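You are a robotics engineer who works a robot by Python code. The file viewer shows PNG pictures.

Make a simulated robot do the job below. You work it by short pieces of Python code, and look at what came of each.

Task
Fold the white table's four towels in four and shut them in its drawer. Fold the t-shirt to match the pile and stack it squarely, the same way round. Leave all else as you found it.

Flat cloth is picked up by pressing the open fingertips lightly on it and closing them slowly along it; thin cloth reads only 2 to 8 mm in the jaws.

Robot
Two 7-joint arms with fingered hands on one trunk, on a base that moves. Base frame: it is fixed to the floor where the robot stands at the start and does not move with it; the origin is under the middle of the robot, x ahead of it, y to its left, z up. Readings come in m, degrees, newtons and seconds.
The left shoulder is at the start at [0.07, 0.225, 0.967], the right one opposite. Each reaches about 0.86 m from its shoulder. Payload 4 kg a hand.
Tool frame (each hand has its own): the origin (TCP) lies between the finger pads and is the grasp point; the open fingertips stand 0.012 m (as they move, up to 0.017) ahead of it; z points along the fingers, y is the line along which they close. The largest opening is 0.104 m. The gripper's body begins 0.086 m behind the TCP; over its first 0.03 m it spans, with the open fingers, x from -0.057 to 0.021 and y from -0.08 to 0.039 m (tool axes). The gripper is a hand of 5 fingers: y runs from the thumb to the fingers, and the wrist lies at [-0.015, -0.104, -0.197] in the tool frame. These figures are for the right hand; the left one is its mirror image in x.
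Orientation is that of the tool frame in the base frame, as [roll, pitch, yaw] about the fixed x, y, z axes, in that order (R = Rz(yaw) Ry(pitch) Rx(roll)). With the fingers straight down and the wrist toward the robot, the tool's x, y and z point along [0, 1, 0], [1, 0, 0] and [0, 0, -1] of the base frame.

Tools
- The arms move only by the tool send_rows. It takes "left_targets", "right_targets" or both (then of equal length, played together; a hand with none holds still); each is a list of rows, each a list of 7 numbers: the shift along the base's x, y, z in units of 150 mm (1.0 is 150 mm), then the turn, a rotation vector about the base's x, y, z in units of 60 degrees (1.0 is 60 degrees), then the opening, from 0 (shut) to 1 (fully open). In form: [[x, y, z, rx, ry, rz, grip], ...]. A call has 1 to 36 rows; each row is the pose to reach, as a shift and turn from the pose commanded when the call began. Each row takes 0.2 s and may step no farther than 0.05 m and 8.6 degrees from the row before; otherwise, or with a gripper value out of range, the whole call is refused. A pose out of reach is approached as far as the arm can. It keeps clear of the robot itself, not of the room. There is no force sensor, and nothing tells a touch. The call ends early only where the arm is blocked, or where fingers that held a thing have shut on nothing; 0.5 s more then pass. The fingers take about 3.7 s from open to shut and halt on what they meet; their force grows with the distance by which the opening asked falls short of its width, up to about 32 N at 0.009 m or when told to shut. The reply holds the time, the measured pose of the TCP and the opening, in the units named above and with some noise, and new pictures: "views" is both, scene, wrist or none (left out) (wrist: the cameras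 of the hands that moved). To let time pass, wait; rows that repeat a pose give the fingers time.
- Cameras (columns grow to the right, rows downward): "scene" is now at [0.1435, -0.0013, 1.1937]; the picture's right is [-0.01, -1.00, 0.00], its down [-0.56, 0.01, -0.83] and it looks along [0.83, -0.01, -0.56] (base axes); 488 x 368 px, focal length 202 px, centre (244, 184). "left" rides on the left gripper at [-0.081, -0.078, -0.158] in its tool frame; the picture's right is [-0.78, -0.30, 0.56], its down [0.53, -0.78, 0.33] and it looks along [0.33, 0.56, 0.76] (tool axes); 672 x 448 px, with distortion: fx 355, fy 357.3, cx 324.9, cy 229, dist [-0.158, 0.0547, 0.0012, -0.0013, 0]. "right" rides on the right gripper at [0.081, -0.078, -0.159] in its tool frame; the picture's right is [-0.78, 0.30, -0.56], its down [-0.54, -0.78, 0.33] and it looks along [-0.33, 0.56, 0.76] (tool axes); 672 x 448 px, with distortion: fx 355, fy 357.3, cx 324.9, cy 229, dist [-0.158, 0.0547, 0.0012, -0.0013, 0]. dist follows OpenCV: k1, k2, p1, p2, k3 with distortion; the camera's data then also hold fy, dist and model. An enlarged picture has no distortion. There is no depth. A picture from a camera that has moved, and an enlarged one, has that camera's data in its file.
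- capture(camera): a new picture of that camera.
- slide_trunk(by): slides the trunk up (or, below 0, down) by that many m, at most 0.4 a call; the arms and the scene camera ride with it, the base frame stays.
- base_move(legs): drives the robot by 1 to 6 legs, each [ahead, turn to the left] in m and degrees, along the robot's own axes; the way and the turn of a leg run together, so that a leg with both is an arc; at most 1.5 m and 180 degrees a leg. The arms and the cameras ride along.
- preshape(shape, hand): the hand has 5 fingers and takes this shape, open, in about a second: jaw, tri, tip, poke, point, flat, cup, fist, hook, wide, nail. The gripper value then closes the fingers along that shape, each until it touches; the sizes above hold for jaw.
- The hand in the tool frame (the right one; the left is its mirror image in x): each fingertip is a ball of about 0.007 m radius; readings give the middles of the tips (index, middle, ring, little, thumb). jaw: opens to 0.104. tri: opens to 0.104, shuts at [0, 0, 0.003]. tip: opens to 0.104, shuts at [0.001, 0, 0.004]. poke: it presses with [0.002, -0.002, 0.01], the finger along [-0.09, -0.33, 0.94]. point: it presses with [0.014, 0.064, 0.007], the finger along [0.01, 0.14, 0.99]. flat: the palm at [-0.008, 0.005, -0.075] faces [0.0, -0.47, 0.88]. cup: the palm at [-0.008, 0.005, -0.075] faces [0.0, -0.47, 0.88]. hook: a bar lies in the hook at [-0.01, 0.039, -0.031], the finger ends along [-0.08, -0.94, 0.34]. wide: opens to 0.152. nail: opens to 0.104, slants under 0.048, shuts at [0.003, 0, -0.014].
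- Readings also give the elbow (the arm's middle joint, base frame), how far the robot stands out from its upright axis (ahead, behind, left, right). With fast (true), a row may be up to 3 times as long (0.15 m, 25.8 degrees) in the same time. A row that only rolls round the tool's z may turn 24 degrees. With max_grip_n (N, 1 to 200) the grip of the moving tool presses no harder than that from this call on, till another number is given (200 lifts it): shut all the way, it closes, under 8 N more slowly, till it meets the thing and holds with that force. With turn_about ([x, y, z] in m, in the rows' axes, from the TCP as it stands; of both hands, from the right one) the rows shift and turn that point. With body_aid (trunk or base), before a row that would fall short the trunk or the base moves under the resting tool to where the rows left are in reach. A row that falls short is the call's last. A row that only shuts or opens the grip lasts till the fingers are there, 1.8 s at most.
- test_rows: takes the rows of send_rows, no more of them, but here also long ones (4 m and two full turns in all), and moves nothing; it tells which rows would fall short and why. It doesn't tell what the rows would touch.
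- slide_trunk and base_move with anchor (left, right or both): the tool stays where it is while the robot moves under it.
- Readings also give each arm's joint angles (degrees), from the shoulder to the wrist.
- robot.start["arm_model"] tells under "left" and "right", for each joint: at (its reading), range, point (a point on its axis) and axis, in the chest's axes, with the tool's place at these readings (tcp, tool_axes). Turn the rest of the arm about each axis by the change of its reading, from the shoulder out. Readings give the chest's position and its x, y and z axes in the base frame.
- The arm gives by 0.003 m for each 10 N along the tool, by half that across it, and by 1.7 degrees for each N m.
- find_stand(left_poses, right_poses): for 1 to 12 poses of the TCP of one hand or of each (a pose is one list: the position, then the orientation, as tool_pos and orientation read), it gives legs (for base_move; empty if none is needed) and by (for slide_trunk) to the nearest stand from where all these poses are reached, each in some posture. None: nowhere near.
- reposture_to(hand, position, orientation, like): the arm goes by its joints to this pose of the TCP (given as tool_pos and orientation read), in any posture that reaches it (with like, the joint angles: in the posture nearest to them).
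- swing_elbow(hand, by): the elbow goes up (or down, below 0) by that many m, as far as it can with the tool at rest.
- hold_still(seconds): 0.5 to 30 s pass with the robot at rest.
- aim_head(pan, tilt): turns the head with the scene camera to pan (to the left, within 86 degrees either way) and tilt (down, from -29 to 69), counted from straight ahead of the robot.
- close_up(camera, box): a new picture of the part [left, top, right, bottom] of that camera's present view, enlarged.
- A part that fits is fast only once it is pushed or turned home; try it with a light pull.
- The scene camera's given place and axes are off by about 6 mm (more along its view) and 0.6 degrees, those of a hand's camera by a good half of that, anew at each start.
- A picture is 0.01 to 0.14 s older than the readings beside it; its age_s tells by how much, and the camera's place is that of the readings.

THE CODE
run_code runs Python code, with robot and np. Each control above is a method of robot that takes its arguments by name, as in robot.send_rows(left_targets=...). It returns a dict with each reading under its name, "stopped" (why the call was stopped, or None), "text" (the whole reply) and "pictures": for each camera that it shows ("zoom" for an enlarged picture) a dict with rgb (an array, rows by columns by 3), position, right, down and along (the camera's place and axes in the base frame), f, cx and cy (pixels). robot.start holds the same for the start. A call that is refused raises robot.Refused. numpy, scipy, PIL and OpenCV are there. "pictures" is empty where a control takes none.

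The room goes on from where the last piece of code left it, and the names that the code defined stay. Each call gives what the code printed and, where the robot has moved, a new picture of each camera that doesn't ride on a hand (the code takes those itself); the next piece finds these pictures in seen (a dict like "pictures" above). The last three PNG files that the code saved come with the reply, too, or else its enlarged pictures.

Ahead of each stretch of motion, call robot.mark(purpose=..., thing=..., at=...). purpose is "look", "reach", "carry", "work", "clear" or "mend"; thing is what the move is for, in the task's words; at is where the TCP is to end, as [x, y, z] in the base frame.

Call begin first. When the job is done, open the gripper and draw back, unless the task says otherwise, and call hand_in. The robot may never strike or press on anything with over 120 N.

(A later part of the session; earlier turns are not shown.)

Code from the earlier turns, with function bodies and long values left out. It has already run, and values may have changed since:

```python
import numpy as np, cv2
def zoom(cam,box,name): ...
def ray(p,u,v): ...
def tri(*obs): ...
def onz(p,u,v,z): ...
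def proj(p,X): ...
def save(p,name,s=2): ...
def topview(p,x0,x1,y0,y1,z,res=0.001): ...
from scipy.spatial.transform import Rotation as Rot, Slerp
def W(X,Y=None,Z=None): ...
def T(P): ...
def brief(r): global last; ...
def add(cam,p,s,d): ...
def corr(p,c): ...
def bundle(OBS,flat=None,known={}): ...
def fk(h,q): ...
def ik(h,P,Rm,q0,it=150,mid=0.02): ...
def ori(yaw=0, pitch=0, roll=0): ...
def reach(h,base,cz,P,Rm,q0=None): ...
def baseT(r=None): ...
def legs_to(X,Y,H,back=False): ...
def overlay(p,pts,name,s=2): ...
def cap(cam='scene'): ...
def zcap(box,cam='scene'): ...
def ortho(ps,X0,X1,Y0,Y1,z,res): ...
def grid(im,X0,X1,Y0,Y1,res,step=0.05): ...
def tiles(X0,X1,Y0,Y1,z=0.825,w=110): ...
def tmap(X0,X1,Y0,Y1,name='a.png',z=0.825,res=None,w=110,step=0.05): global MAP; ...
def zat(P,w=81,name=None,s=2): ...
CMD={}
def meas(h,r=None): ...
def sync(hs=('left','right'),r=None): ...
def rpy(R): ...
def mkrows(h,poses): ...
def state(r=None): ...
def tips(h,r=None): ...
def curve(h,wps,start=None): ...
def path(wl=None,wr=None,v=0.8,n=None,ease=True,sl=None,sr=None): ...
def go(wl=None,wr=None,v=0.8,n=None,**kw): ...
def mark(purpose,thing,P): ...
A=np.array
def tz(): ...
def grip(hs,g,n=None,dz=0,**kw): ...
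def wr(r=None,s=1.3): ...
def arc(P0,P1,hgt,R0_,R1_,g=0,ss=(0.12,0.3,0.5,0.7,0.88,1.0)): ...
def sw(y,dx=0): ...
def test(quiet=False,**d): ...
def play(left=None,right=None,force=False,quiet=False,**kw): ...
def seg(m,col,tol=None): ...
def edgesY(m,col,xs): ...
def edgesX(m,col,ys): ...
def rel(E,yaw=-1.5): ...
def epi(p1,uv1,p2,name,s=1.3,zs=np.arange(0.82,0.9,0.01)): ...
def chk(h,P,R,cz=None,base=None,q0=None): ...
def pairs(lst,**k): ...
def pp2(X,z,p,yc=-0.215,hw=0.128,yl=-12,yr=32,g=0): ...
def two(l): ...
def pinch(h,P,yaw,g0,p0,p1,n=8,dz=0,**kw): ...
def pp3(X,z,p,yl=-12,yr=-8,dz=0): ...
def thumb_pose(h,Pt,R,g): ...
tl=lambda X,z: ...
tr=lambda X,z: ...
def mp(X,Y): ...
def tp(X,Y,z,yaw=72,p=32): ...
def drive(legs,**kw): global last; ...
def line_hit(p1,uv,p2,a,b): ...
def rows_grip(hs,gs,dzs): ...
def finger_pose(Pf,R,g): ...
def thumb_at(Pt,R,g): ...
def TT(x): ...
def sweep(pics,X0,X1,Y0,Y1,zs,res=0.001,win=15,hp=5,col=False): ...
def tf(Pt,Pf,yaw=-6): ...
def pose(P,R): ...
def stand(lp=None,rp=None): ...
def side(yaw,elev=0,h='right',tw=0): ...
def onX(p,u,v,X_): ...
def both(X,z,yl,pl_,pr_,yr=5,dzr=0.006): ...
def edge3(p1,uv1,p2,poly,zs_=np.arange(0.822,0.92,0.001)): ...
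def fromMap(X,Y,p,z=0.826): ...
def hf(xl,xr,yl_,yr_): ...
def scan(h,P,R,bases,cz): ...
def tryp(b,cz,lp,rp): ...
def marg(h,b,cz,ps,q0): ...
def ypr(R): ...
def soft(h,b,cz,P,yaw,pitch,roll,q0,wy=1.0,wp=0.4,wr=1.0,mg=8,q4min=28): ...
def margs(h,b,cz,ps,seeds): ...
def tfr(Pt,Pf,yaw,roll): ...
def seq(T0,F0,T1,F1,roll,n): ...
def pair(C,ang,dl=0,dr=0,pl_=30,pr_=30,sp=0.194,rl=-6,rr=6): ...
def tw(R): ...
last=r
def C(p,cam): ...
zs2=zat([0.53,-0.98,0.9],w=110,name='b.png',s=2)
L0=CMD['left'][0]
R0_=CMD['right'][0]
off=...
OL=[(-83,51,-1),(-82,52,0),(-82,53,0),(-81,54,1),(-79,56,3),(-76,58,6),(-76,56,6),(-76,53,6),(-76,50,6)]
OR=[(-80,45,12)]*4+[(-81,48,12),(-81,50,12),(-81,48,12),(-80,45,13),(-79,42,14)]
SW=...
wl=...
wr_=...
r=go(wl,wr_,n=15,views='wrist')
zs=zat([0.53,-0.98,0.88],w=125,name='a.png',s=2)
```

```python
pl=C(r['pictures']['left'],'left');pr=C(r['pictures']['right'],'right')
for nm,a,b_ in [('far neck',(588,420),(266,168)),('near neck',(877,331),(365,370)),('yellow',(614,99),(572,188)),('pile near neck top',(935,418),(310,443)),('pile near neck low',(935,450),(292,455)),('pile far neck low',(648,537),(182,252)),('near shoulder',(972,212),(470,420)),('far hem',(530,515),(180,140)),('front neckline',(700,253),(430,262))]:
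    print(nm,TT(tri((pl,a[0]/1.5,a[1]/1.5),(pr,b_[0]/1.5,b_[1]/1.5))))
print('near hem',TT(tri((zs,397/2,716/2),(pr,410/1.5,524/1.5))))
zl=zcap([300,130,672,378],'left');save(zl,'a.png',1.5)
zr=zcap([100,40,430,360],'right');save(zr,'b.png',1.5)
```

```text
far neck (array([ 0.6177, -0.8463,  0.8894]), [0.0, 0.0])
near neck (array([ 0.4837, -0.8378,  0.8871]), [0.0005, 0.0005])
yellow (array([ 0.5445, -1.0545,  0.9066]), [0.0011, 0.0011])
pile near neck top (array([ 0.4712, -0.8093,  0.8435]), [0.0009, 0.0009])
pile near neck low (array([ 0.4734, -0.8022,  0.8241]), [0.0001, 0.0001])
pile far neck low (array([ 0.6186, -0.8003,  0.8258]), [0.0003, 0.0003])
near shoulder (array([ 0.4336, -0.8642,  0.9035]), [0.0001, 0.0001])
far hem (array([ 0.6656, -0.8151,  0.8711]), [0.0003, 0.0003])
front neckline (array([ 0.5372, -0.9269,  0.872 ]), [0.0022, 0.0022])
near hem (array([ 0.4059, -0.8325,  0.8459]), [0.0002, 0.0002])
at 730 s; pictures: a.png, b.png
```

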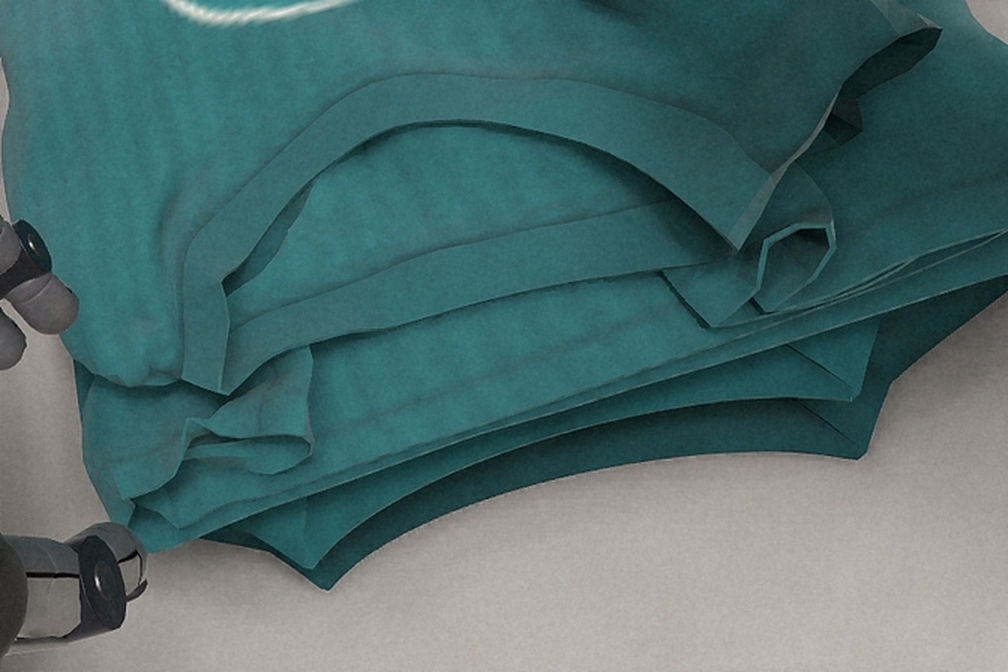

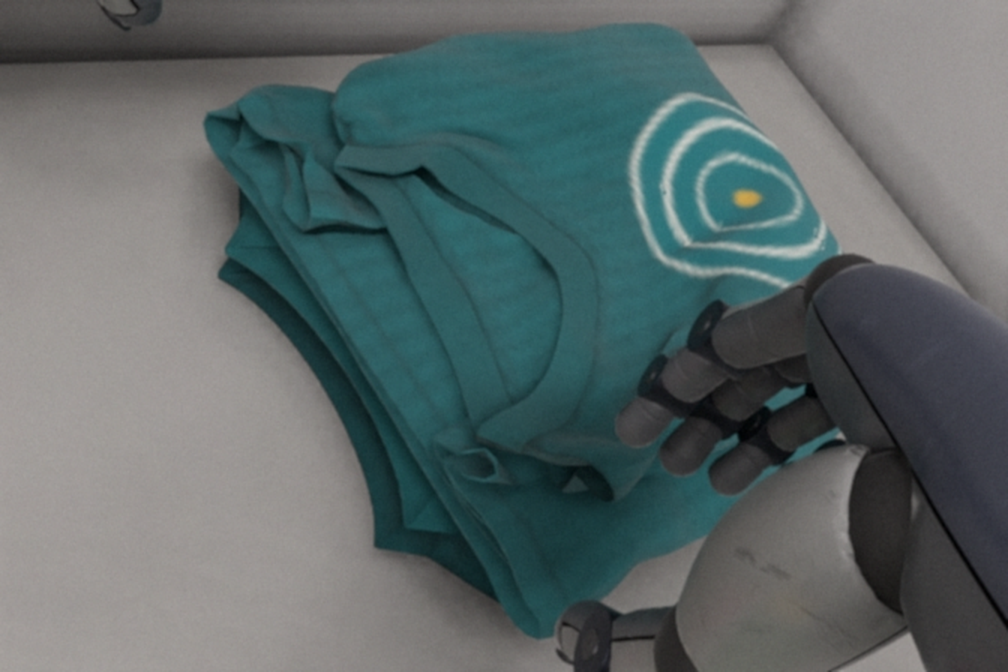

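```python
for nm,a,b_ in [('flap a',(310,347),(386,229)),('flap b',(313,452),(312,227)),('flap c',(187,420),(284,147)),('neck',(222,394),(335,176)),('neck seam',(183,380),(345,147)),('far sh',(100,372),(335,100)),('far sh2',(150,386),(340,135)),
                ('near neck',(737,250),(478,436)),('near seam',(772,176),(525,447)),('near sh',(940,28),(614,500)),('near mid',(846,78),(592,466)),('loop',(833,226),(492,455)),('loop2',(760,290),(447,452)),('flap corner',(710,326),(438,436))]:
    print(nm,TT(tri((zl,a[0]/1.5,a[1]/1.5),(zr,b_[0]/1.5,b_[1]/1.5))))
print(zl['rgb'].shape,zr['rgb'].shape)
```

```text
flap a (array([ 0.5914, -0.8582,  0.8762]), [0.0005, 0.0005])
flap b (array([ 0.5995, -0.8271,  0.8755]), [0.0012, 0.0012])
flap c (array([ 0.627 , -0.8322,  0.8965]), [0.0052, 0.0052])
neck (array([ 0.6217, -0.85  ,  0.8792]), [0.0015, 0.0015])
neck seam (array([ 0.6324, -0.8582,  0.8838]), [0.0005, 0.0005])
far sh (array([ 0.662 , -0.8702,  0.8833]), [0.003, 0.003])
far sh2 (array([ 0.6487, -0.8657,  0.8739]), [0.001, 0.001])
near neck (array([ 0.4838, -0.8396,  0.8838]), [0.0002, 0.0002])
near seam (array([ 0.4704, -0.8522,  0.8891]), [0.0004, 0.0004])
near sh (array([ 0.4329, -0.8645,  0.904 ]), [0.0004, 0.0004])
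near mid (array([ 0.4493, -0.8664,  0.8985]), [0.001, 0.001])
loop (array([ 0.4703, -0.8308,  0.9003]), [0.001, 0.001])
loop2 (array([ 0.484 , -0.8279,  0.8806]), [0.0015, 0.0015])
flap corner (array([ 0.4946, -0.8304,  0.8693]), [0.0009, 0.0009])
(448, 672, 3) (448, 672, 3)
at 730 s; pictures: none, as the robot has not moved
```

```python
Rr=ori(-70,24,8); Rl=ori(-90,18,-3)
wr_=[thumb_at(A([0.430,-0.825,0.90]),ori(-66,18,8),0.42),thumb_at(A([0.438,-0.845,0.886]),Rr,0.42),thumb_at(A([0.450,-0.882,0.886]),Rr,0.42)]
wl=[thumb_at(A([0.645,-0.825,0.925]),ori(-86,14,-3),0.42),thumb_at(A([0.650,-0.845,0.895]),Rl,0.40),thumb_at(A([0.651,-0.862,0.882]),Rl,0.38)]
mark('mend','t-shirt shoulders',wr_[-1][0])
pp=path(wl,wr_,v=0.35);print(test(**pp))
r=play(**pp,views='wrist')
print(tips('left'),tips('right'))
save(r['pictures']['right'],'b.png',1.5);save(r['pictures']['left'],'c.png',1.5)
zs=zat([0.53,-0.9,0.88],w=110,name='a.png',s=2)
```

```text
left hand would fall short: row 10, 11 (row 10: the arm is stretched; short by 0.011 m and 0.0 degrees; the last pose is in reach with the trunk moved by -0.05 m; with body_aid the robot looks for a place from which the rows are in reach)
False
left hand would fall short: row 10, 11 (row 10: the arm is stretched; short by 0.011 m and 0.0 degrees; the last pose is in reach with the trunk moved by -0.05 m; with body_aid the robot looks for a place from which the rows are in reach)
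Traceback (most recent call last):
  File "code294", line 6, in <module>
    r=play(**pp,views='wrist')
  File "code25", line 13, in play
    if not force and not test(left=left,right=right): raise RuntimeError('not in reach; nothing moved')
                                                      ^^^^^^^^^^^^^^^^^^^^^^^^^^^^^^^^^^^^^^^^^^^^^^^^^
RuntimeError: not in reach; nothing moved
at 730 s; pictures: scene
```

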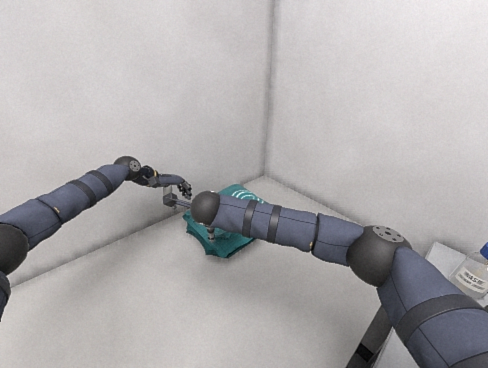

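```python
Rl=ori(-84,24,-2)
wl=[thumb_at(A([0.645,-0.825,0.925]),ori(-83,16,-2),0.42),thumb_at(A([0.649,-0.845,0.895]),Rl,0.40),thumb_at(A([0.650,-0.862,0.882]),Rl,0.38)]
r=go(wl,wr_,v=0.35,views='wrist')
print(tips('left'),tips('right'))
save(r['pictures']['right'],'b.png',1.5);save(r['pictures']['left'],'c.png',1.5)
zs=zat([0.53,-0.9,0.88],w=110,name='a.png',s=2)
```

```text
left [ 0.6531 -0.8853  0.8967] err mm [0.5 0.7 0.7] deg 0.3 w 0.0396 elb [ 0.43 -0.5   1.08] q [68, 32, -60, 32, 121, -44, -66]
right [ 0.4585 -0.9055  0.9013] err mm [-0.   1.1  0.4] deg 0.1 w 0.0428 elb [ 0.07 -0.85  1.09] q [73, -16, -93, 53, 14, -80, 103]
t 732.3 cz 1.1788 stopped None
[[ 0.6501 -0.9119  0.9048]
 [ 0.6673 -0.9103  0.9031]
 [ 0.6837 -0.9076  0.9071]
 [ 0.6973 -0.9043  0.919 ]
 [ 0.6501 -0.8614  0.8832]] [[ 0.4742 -0.9292  0.9104]
 [ 0.459  -0.9363  0.9079]
 [ 0.4425 -0.9415  0.91  ]
 [ 0.426  -0.9453  0.9206]
 [ 0.4502 -0.881   0.8857]]
at 732 s; pictures: scene, b.png, c.png, a.png
```

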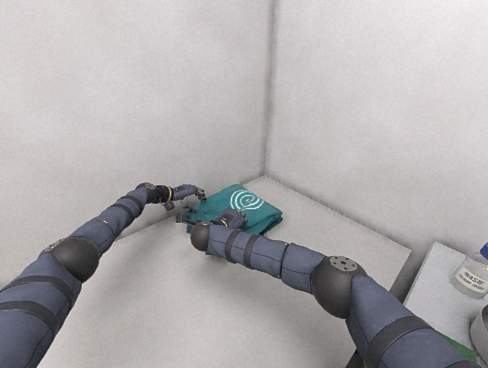

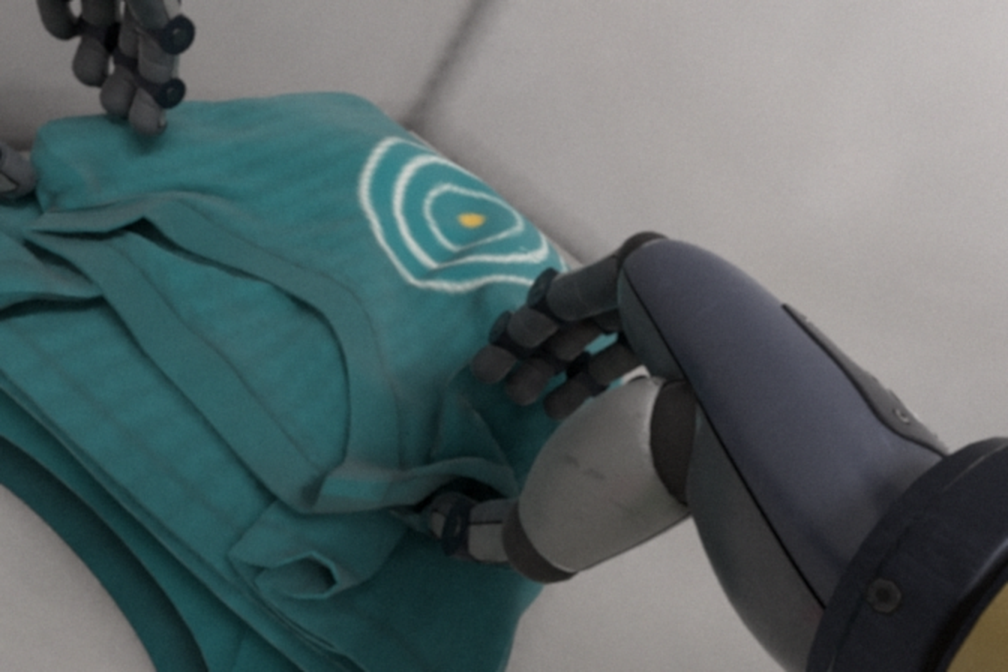

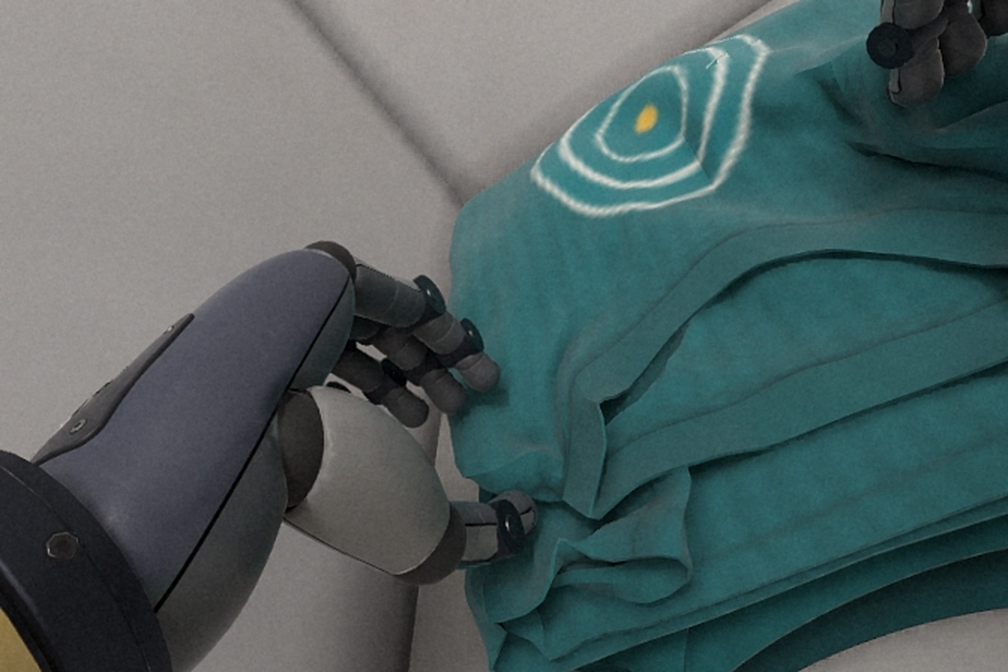

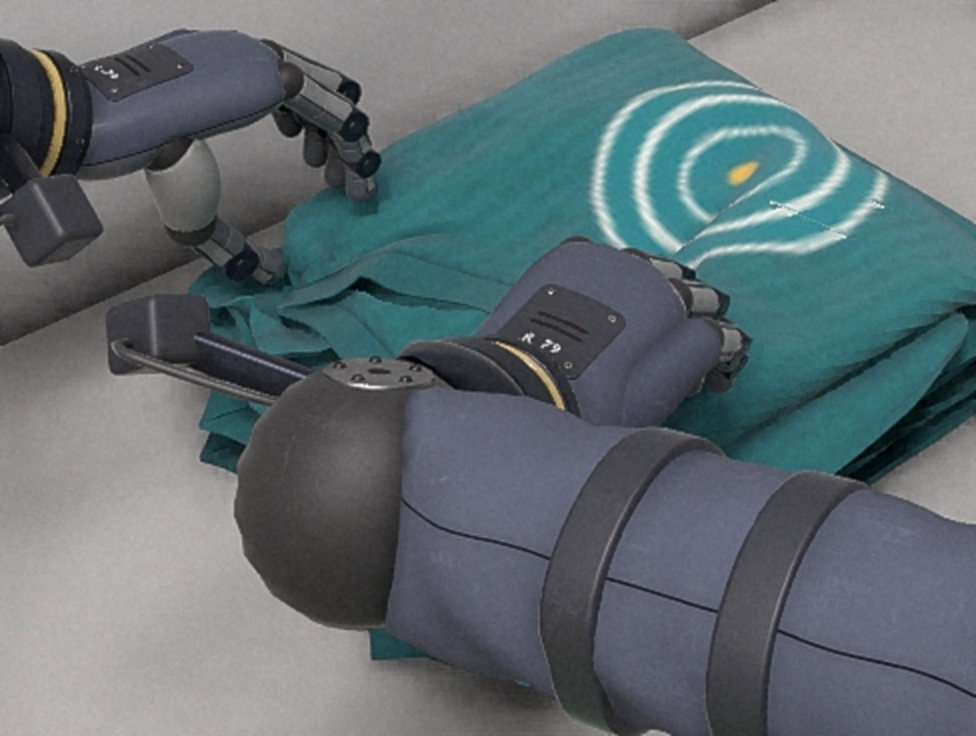

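```python
wl=[thumb_at(A([0.650,-0.864,0.880]),ori(-84,14,-2),0.32),thumb_at(A([0.650,-0.868,0.880]),ori(-84,14,-2),0.16),thumb_at(A([0.650,-0.868,0.881]),ori(-84,18,-2),0)]
wr_=[thumb_at(A([0.451,-0.885,0.886]),ori(-70,18,8),0.34),thumb_at(A([0.451,-0.885,0.887]),ori(-70,18,8),0.17),thumb_at(A([0.450,-0.882,0.889]),ori(-70,20,8),0)]
def rows_through(h,wps,ns):
    out=[];st=CMD[h]
    for w,n in zip(wps,ns):
        sl=Slerp([0,1],Rot.from_matrix([st[1],w[1]]))
        for s in np.linspace(0,1,n+1)[1:]: out.append((st[0]+(w[0]-st[0])*s,sl(s).as_matrix(),st[2]+(w[2]-st[2])*s))
        st=w
    return out
r=play(left=rows_through('left',wl+[wl[-1]],[3,4,4,2]),right=rows_through('right',wr_+[wr_[-1]],[3,4,4,2]),views='wrist')
print(tips('left'),tips('right'))
save(r['pictures']['right'],'b.png',1.5);save(r['pictures']['left'],'c.png',1.5)
```

```text
left [ 0.6516 -0.874   0.8868] err mm [0.8 0.7 0.5] deg 0.2 w 0.0034 elb [ 0.43 -0.51  1.09] q [70, 32, -64, 31, 116, -46, -60]
right [ 0.4518 -0.8871  0.8946] err mm [-0.   1.1  0.1] deg 0.2 w 0.0049 elb [ 0.07 -0.85  1.08] q [72, -16, -91, 55, 15, -82, 102]
t 735.4 cz 1.1788 stopped None
[[ 0.6467 -0.8863  0.8869]
 [ 0.6634 -0.8794  0.8857]
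 [ 0.6798 -0.8758  0.8878]
 [ 0.6938 -0.8725  0.8987]
 [ 0.6517 -0.8765  0.8898]] [[ 0.4608 -0.8964  0.895 ]
 [ 0.4444 -0.9024  0.8938]
 [ 0.4281 -0.9025  0.8929]
 [ 0.4112 -0.9066  0.9025]
 [ 0.4504 -0.8867  0.8965]]
at 735 s; pictures: scene, b.png, c.png
```

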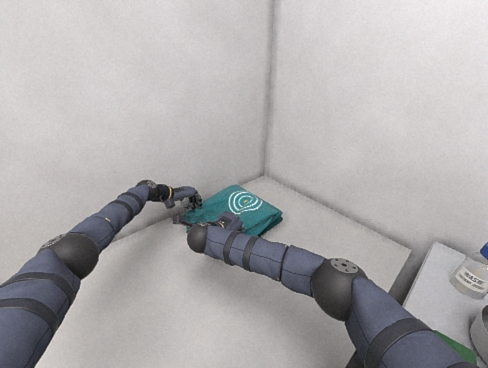

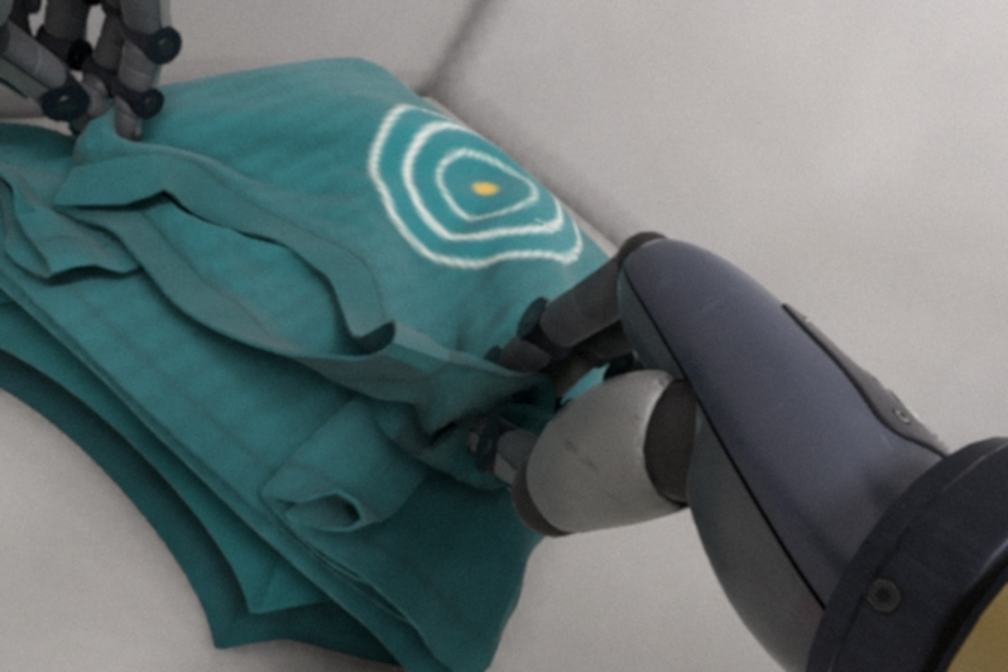

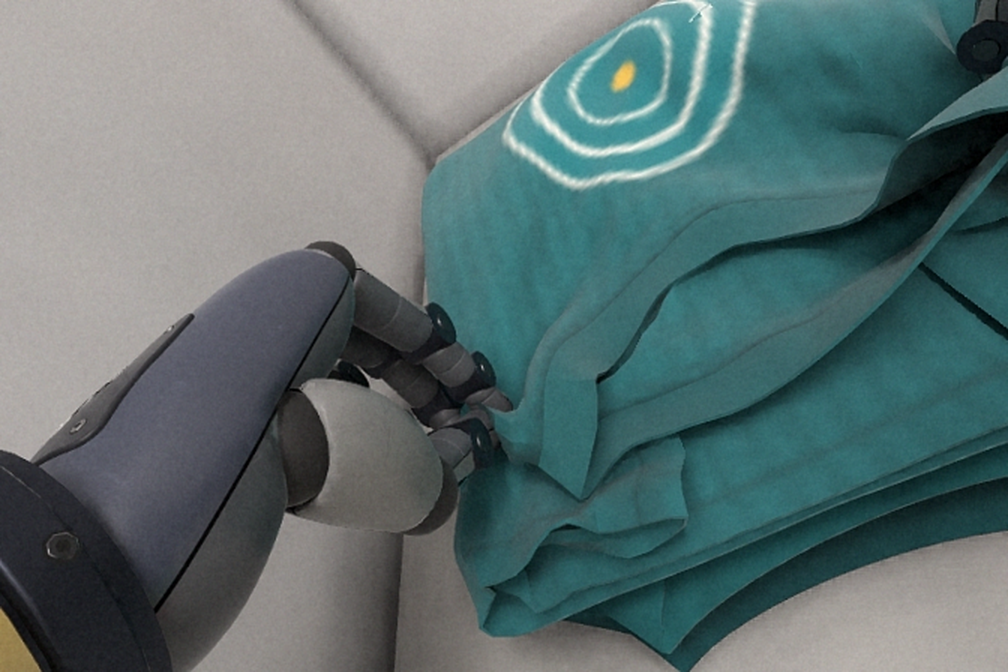

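```python
Pl=CMD['left'][0];Pr=CMD['right'][0]
mark('mend','t-shirt shoulders',Pr+[-0.012,0.036,-0.005])
r=go([(Pl+[0.002,0.015,0.016],ori(-86,20,-2),0),(Pl+[0.004,0.04,0.012],ori(-88,22,-2),0)],[(Pr+[-0.005,0.014,0.01],ori(-70,20,8),0),(Pr+[-0.012,0.036,0.003],ori(-70,18,10),0)],n=7,views='wrist')
save(r['pictures']['right'],'b.png',1.5);save(r['pictures']['left'],'c.png',1.5)
zs=zat([0.53,-1.0,0.88],w=120,name='a.png',s=2)
```

```text
left [ 0.6553 -0.8342  0.8985] err mm [0.5 0.5 0.2] deg 0.2 w 0.0003 elb [ 0.44 -0.46  1.08] q [67, 40, -62, 39, 123, -49, -67]
right [ 0.4397 -0.8517  0.8982] err mm [-0.1  0.5  0.7] deg 0.1 w 0.0023 elb [ 0.06 -0.85  1.08] q [72, -15, -91, 63, 17, -87, 105]
t 737.3 cz 1.1793 stopped None
at 738 s; pictures: scene, b.png, c.png, a.png
```

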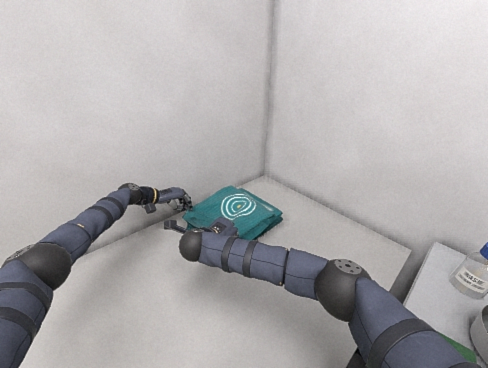

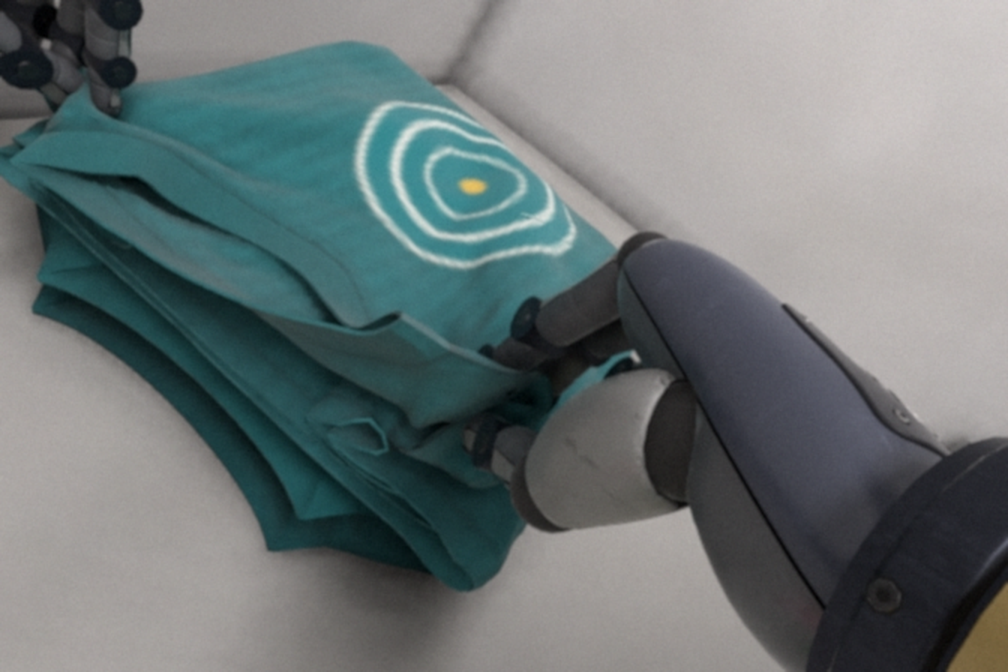

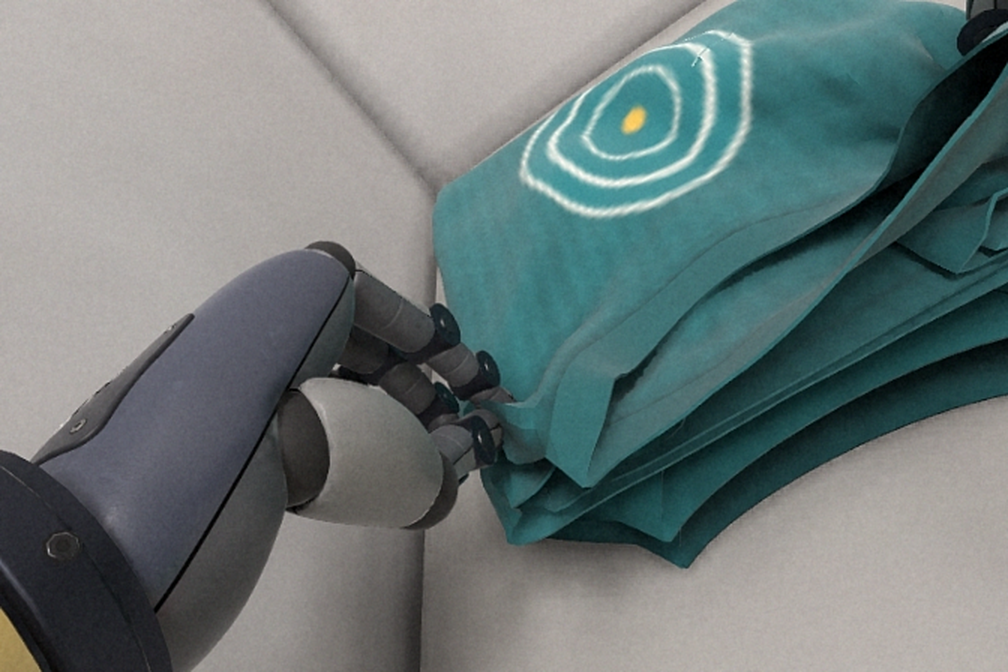

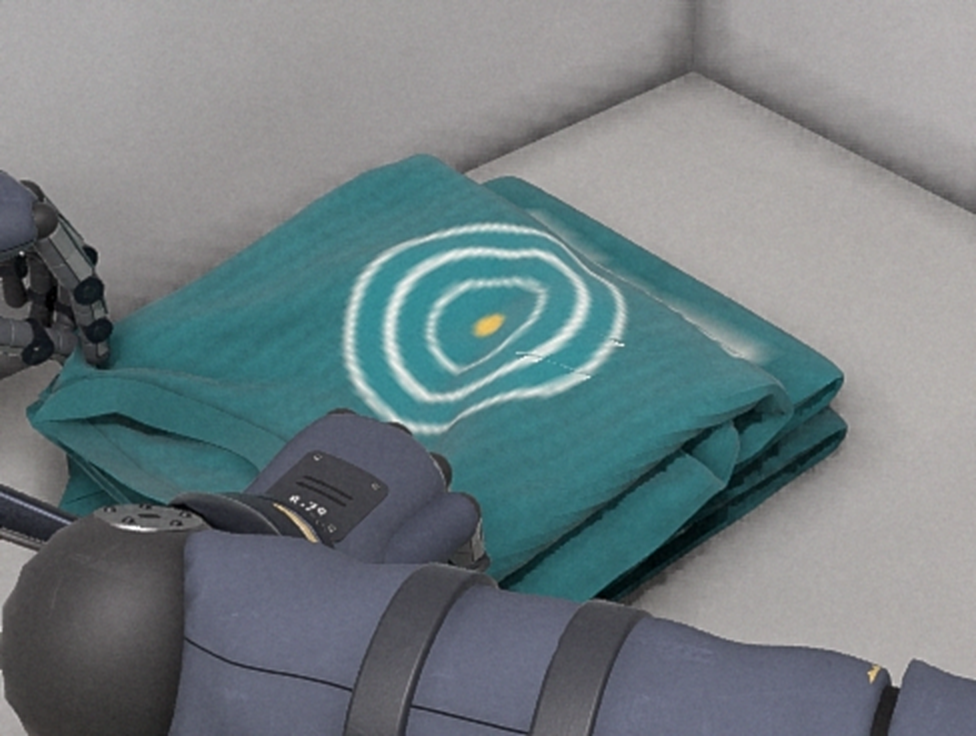

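```python
z2=zat([0.44,-1.05,0.88],w=44,name='a.png',s=2)
for nm,(u,v),z in [('near crease',(790,400),0.88),('far crease',(425,155),0.895),('far crease',(425,155),0.885)]: print(nm,T(onz(zs,u/2,v/2,z)))
pl=C(r['pictures']['left'],'left');pr=C(r['pictures']['right'],'right')
print('yellow',TT(tri((zs,488/2,325/2),(pr,473/1.5,186/1.5),(pl,633/1.5,121/1.5))))
print('far neck',TT(tri((pr,12/1.5,162/1.5),(pl,585/1.5,487/1.5))))
```

```text
near crease [ 0.4142 -1.0984  0.88  ]
far crease [ 0.694  -1.0853  0.895 ]
far crease [ 0.7071 -1.0948  0.885 ]
yellow (array([ 0.5412, -1.0093,  0.8971]), [0.001, 0.0005, 0.001])
far neck (array([ 0.6224, -0.7981,  0.8983]), [0.0003, 0.0003])
at 738 s; pictures: a.png
```

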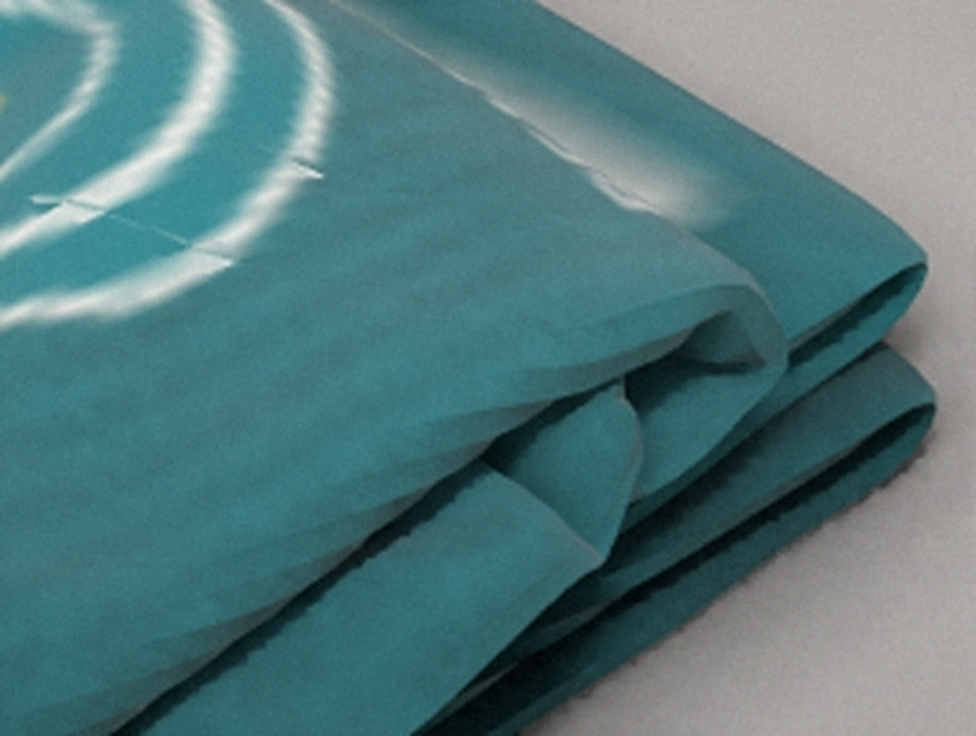

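```python
Pl=CMD['left'][0];Pr=CMD['right'][0]
mark('clear','t-shirt shoulders',[0.40,-0.82,0.98])
r=go([(Pl+[0,-0.002,-0.008],ori(-88,22,-2),0)],[(Pr+[0,-0.002,-0.012],ori(-70,18,10),0)],n=2,quiet=True)
Pl=CMD['left'][0];Pr=CMD['right'][0]
wl=[(Pl+[0,0.002,0.004],ori(-88,22,-2),0.2),(Pl+[-0.002,0.02,0.02],ori(-86,18,-2),0.36),(Pl+[-0.03,0.06,0.07],ori(-78,12,0),0.42)]
wr_=[(Pr+[0,0.002,0.004],ori(-70,18,10),0.2),(Pr+[-0.005,0.02,0.02],ori(-66,14,10),0.36),(Pr+[-0.025,0.035,0.075],ori(-55,6,6),0.45)]
r=go(wl,wr_,n=11,views='wrist')
save(r['pictures']['right'],'b.png',1.5);save(r['pictures']['left'],'c.png',1.5)
for H in (15,25,32):
    bb=[-0.084,-0.498,H];q=A([70,60,-80,70,60,-40,60.]);print(H)
    for P,o in [((0.55,-1.095,0.875),(-68,0,0)),((0.55,-1.14,0.90),(-64,8,0)),((0.55,-1.185,0.89),(-60,14,0))]:
        q=chk('right',A(P),ori(*o),base=bb,q0=q)
```

```text
left [ 0.6251 -0.7765  0.9612] err mm [0.3 0.2 0.9] deg 0.0 w 0.0429 elb [ 0.46 -0.36  1.14] q [78, 59, -79, 74, 100, -42, -22]
right [ 0.4146 -0.8182  0.9608] err mm [-0.2  1.1  0.3] deg 0.3 w 0.0456 elb [ 0.05 -0.9   1.13] q [80, -8, -85, 76, 36, -87, 91]
t 741.0 cz 1.1795 stopped None
15
right [ 0.55  -1.095  0.875] e 0.0 [ 67.  79. -82.  66.  54. -65.  82.] [ 0.2  -0.99  1.15]
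right [ 0.55 -1.14  0.9 ] e 0.0 [ 68.  83. -83.  66.  48. -60.  80.] [ 0.18 -1.    1.16]
right [ 0.55  -1.185  0.89 ] e 0.0 [ 64.  84. -85.  61.  43. -48.  81.] [ 0.18 -1.    1.16]
25
right [ 0.55  -1.095  0.875] e 0.0 [ 61.  95. -86.  70.  61. -58.  85.] [ 0.21 -0.97  1.18]
right [ 0.55 -1.14  0.9 ] e 0.0 [ 61.  98. -86.  70.  54. -52.  84.] [ 0.19 -0.98  1.19]
right [ 0.55  -1.185  0.89 ] e 0.0 [ 58.  97. -91.  64.  49. -40.  87.] [ 0.2  -0.98  1.19]
32
right [ 0.55  -1.095  0.875] e 0.0 [ 58. 104. -92.  71.  67. -51.  86.] [ 0.22 -0.95  1.21]
right [ 0.55 -1.14  0.9 ] e 0.0 [ 57. 107. -93.  70.  59. -45.  87.] [ 0.21 -0.96  1.22]
right [ 0.55  -1.185  0.89 ] e 0.0 [  56.  105. -100.   63.   54.  -33.   91.] [ 0.22 -0.96  1.21]
at 741 s; pictures: scene, b.png, c.png
```

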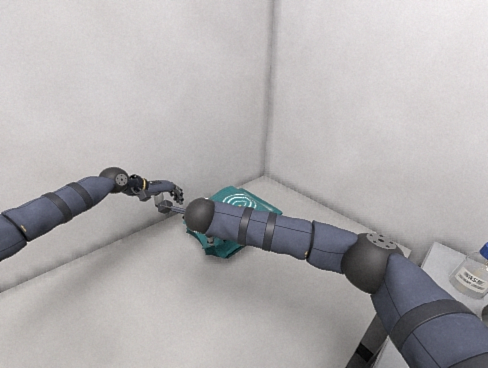

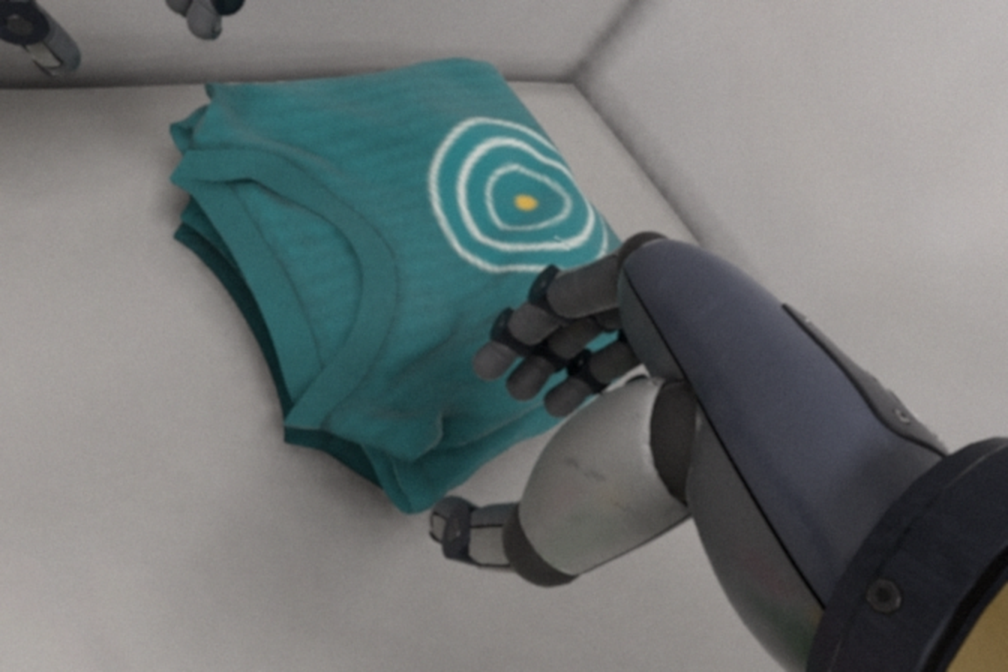

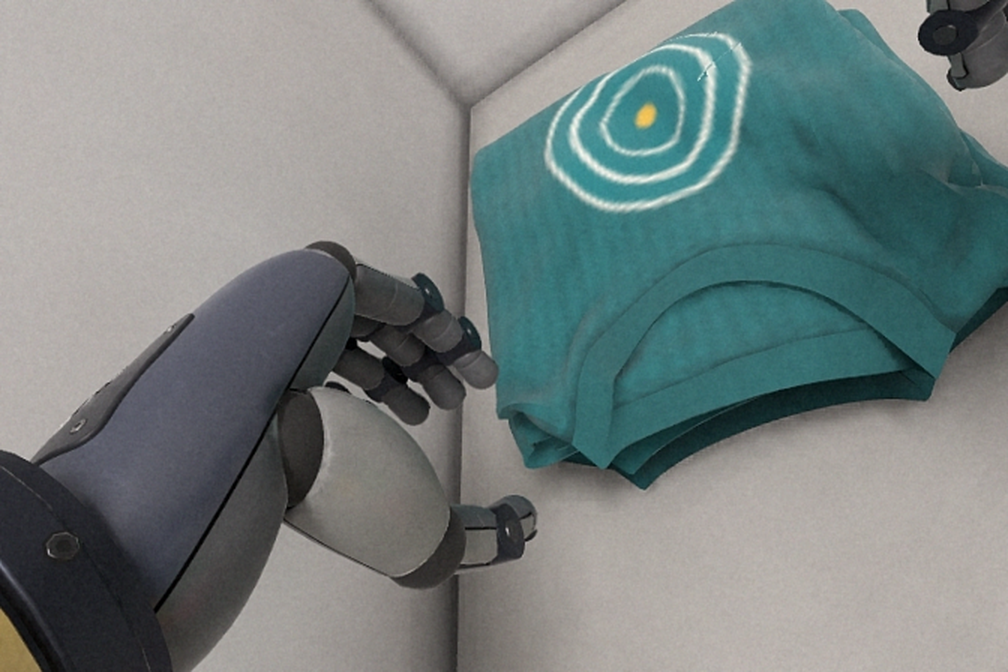

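```python
mark('mend','t-shirt crease',[0.55,-1.095,0.875])
r=go(wl=[(A([0.56,-0.66,0.985]),ori(-74,6,0),0.42),(A([0.44,-0.54,0.98]),ori(-70,0,0),0.42)],v=0.8)
r=drive([[0,62]],anchor='right');state()
r=robot.aim_head(pan=-52,tilt=36);last=r
zs=zat([0.53,-1.0,0.88],w=120,name='a.png',s=2)
```

```text
left [ 0.4406 -0.5393  0.9807] err mm [0.6 0.7 0.7] deg 0.2 w 0.043 elb [ 0.33 -0.14  1.2 ] q [79, 106, -81, 133, 86, -50, 9]
right [ 0.4153 -0.8185  0.9612] err mm [0.5 0.8 0.7] deg 0.3 w 0.0456 elb [ 0.05 -0.89  1.13] q [81, -8, -85, 76, 36, -88, 91]
t 743.0 cz 1.1784 stopped None
base [ -0.0892  -0.4949 -14.6   ] stopped stopped in leg 1: the robot was blocked (the scanner: something stands in the base's way); the commanded pose is now the measured one
left [ 0.3711 -0.2307  0.9804] err mm [0. 0. 0.] deg 0.0 w 0.043 elb [0.05 0.03 1.19] q [80, 106, -82, 133, 85, -50, 9]
right [ 0.4231 -0.805   0.961 ] err mm [0. 0. 0.] deg 0.0 w 0.0458 elb [ 0.14 -0.98  1.12] q [77, 37, -80, 111, 37, -103, 105]
t 751.5 cz 1.1785 stopped stopped in leg 1: the robot was blocked (the scanner: something stands in the base's way); the commanded pose is now the measured one
at 753 s; pictures: scene, a.png
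```

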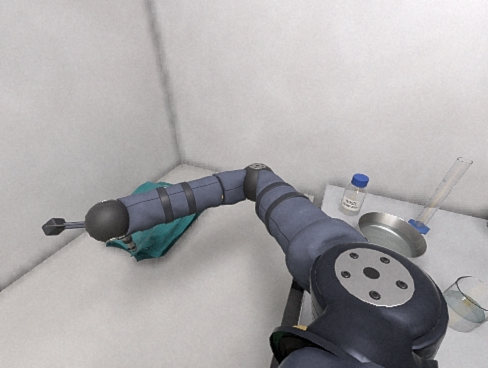

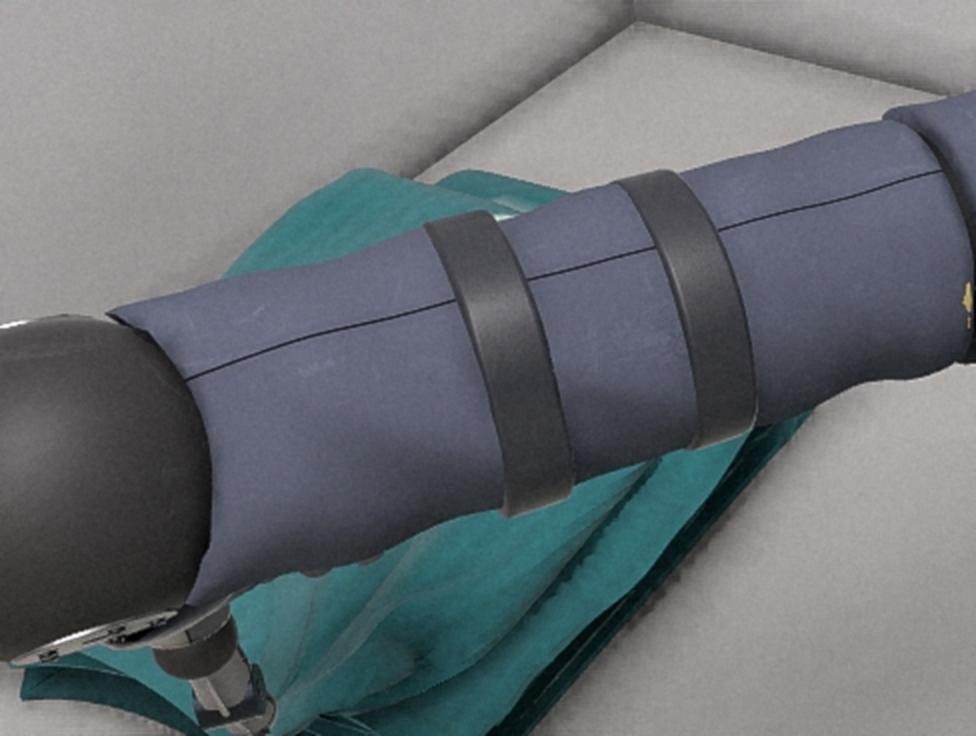

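```python
r=drive([[0,-12],[-0.062,0],[0,30],[0.125,0]]);state()
r=robot.aim_head(pan=-48,tilt=38);last=r
zs=zat([0.53,-1.0,0.88],w=130,name='a.png',s=2)
```

```text
base [-0.0229 -0.4601  3.5   ] stopped None
left [ 0.3352 -0.0678  0.9796] err mm [0. 0. 0.] deg 0.0 w 0.043 elb [-0.05  0.09  1.19] q [80, 106, -82, 133, 85, -50, 9]
right [ 0.5606 -0.5986  0.9605] err mm [0. 0. 0.] deg 0.0 w 0.0458 elb [ 0.34 -0.85  1.12] q [76, 37, -80, 111, 37, -104, 105]
t 757.7 cz 1.1785 stopped None
at 759 s; pictures: scene, a.png
```

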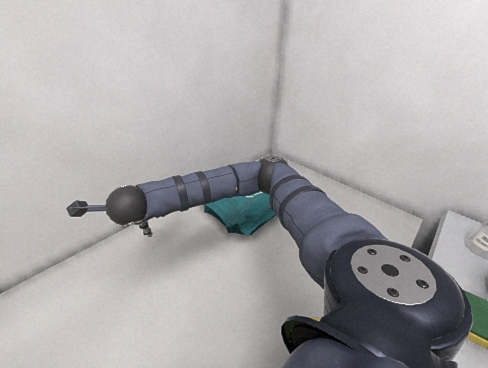

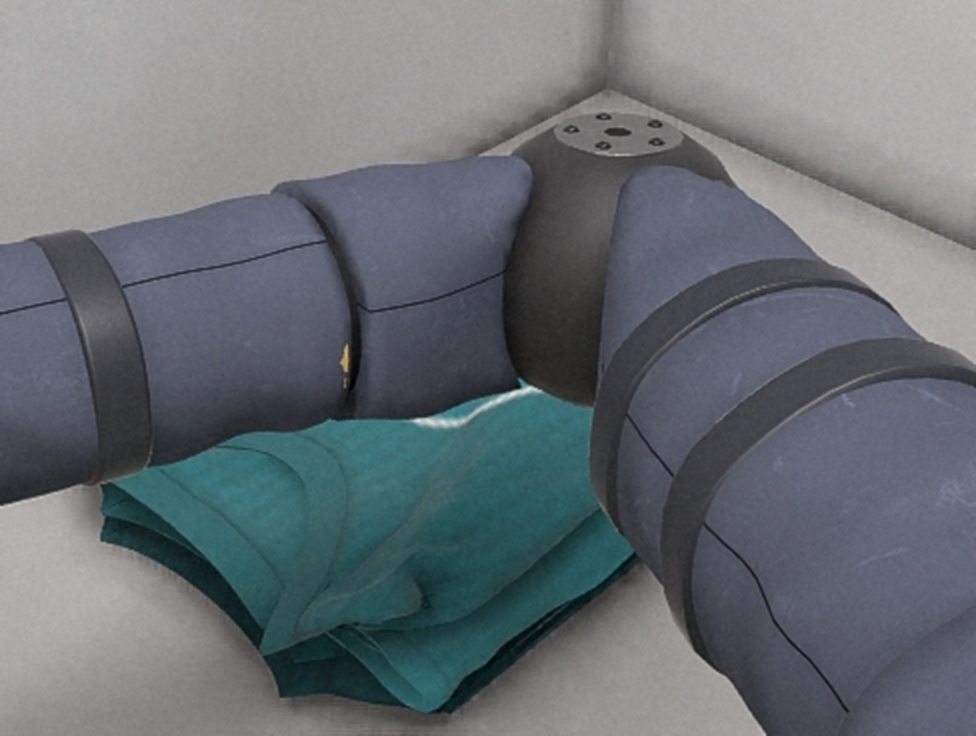

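```python
q=None
for P,o in [((0.55,-1.095,0.945),(-78,0,0)),((0.55,-1.095,0.872),(-78,0,0)),((0.55,-1.19,0.89),(-70,8,0))]:
    q=chk('right',A(P),ori(*o),q0=q)
r=go(wr=[(A([0.55,-0.82,0.985]),ori(-58,4,3),0.45),(A([0.55,-1.04,0.965]),ori(-74,0,0),0.45),(A([0.55,-1.09,0.935]),ori(-78,0,0),0.45)],v=0.8,views='wrist')
sync()
pr=C(r['pictures']['right'],'right');save(pr,'b.png',1.5)
zs=zat([0.53,-1.0,0.88],w=130,name='a.png',s=2)
print(tips('right'))
```

```text
right [ 0.55  -1.095  0.945] e 0.0 [ 74.  71. -74.  68.  48. -82.  81.] [ 0.2  -0.98  1.15]
right [ 0.55  -1.095  0.872] e 0.0 [ 67.  68. -77.  64.  48. -74.  86.] [ 0.21 -0.97  1.13]
right [ 0.55 -1.19  0.89] e 0.0 [ 67.  70. -77.  52.  46. -58.  72.] [ 0.2  -0.98  1.13]
left [ 0.3337 -0.0678  0.9802] err mm [-1.5  0.   0.6] deg 0.1 w 0.043 elb [-0.05  0.09  1.19] q [80, 106, -81, 133, 85, -50, 9]
right [ 0.5483 -1.09    0.9358] err mm [-1.7  0.   0.8] deg 0.2 w 0.0458 elb [ 0.2  -0.98  1.15] q [73, 71, -75, 70, 48, -82, 83]
t 761.9 cz 1.1781 stopped None
[[ 0.5605 -1.1181  0.9319]
 [ 0.5439 -1.1223  0.9323]
 [ 0.5275 -1.1262  0.9363]
 [ 0.5127 -1.1313  0.948 ]
 [ 0.5417 -1.0595  0.9338]]
at 762 s; pictures: scene, b.png, a.png
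```

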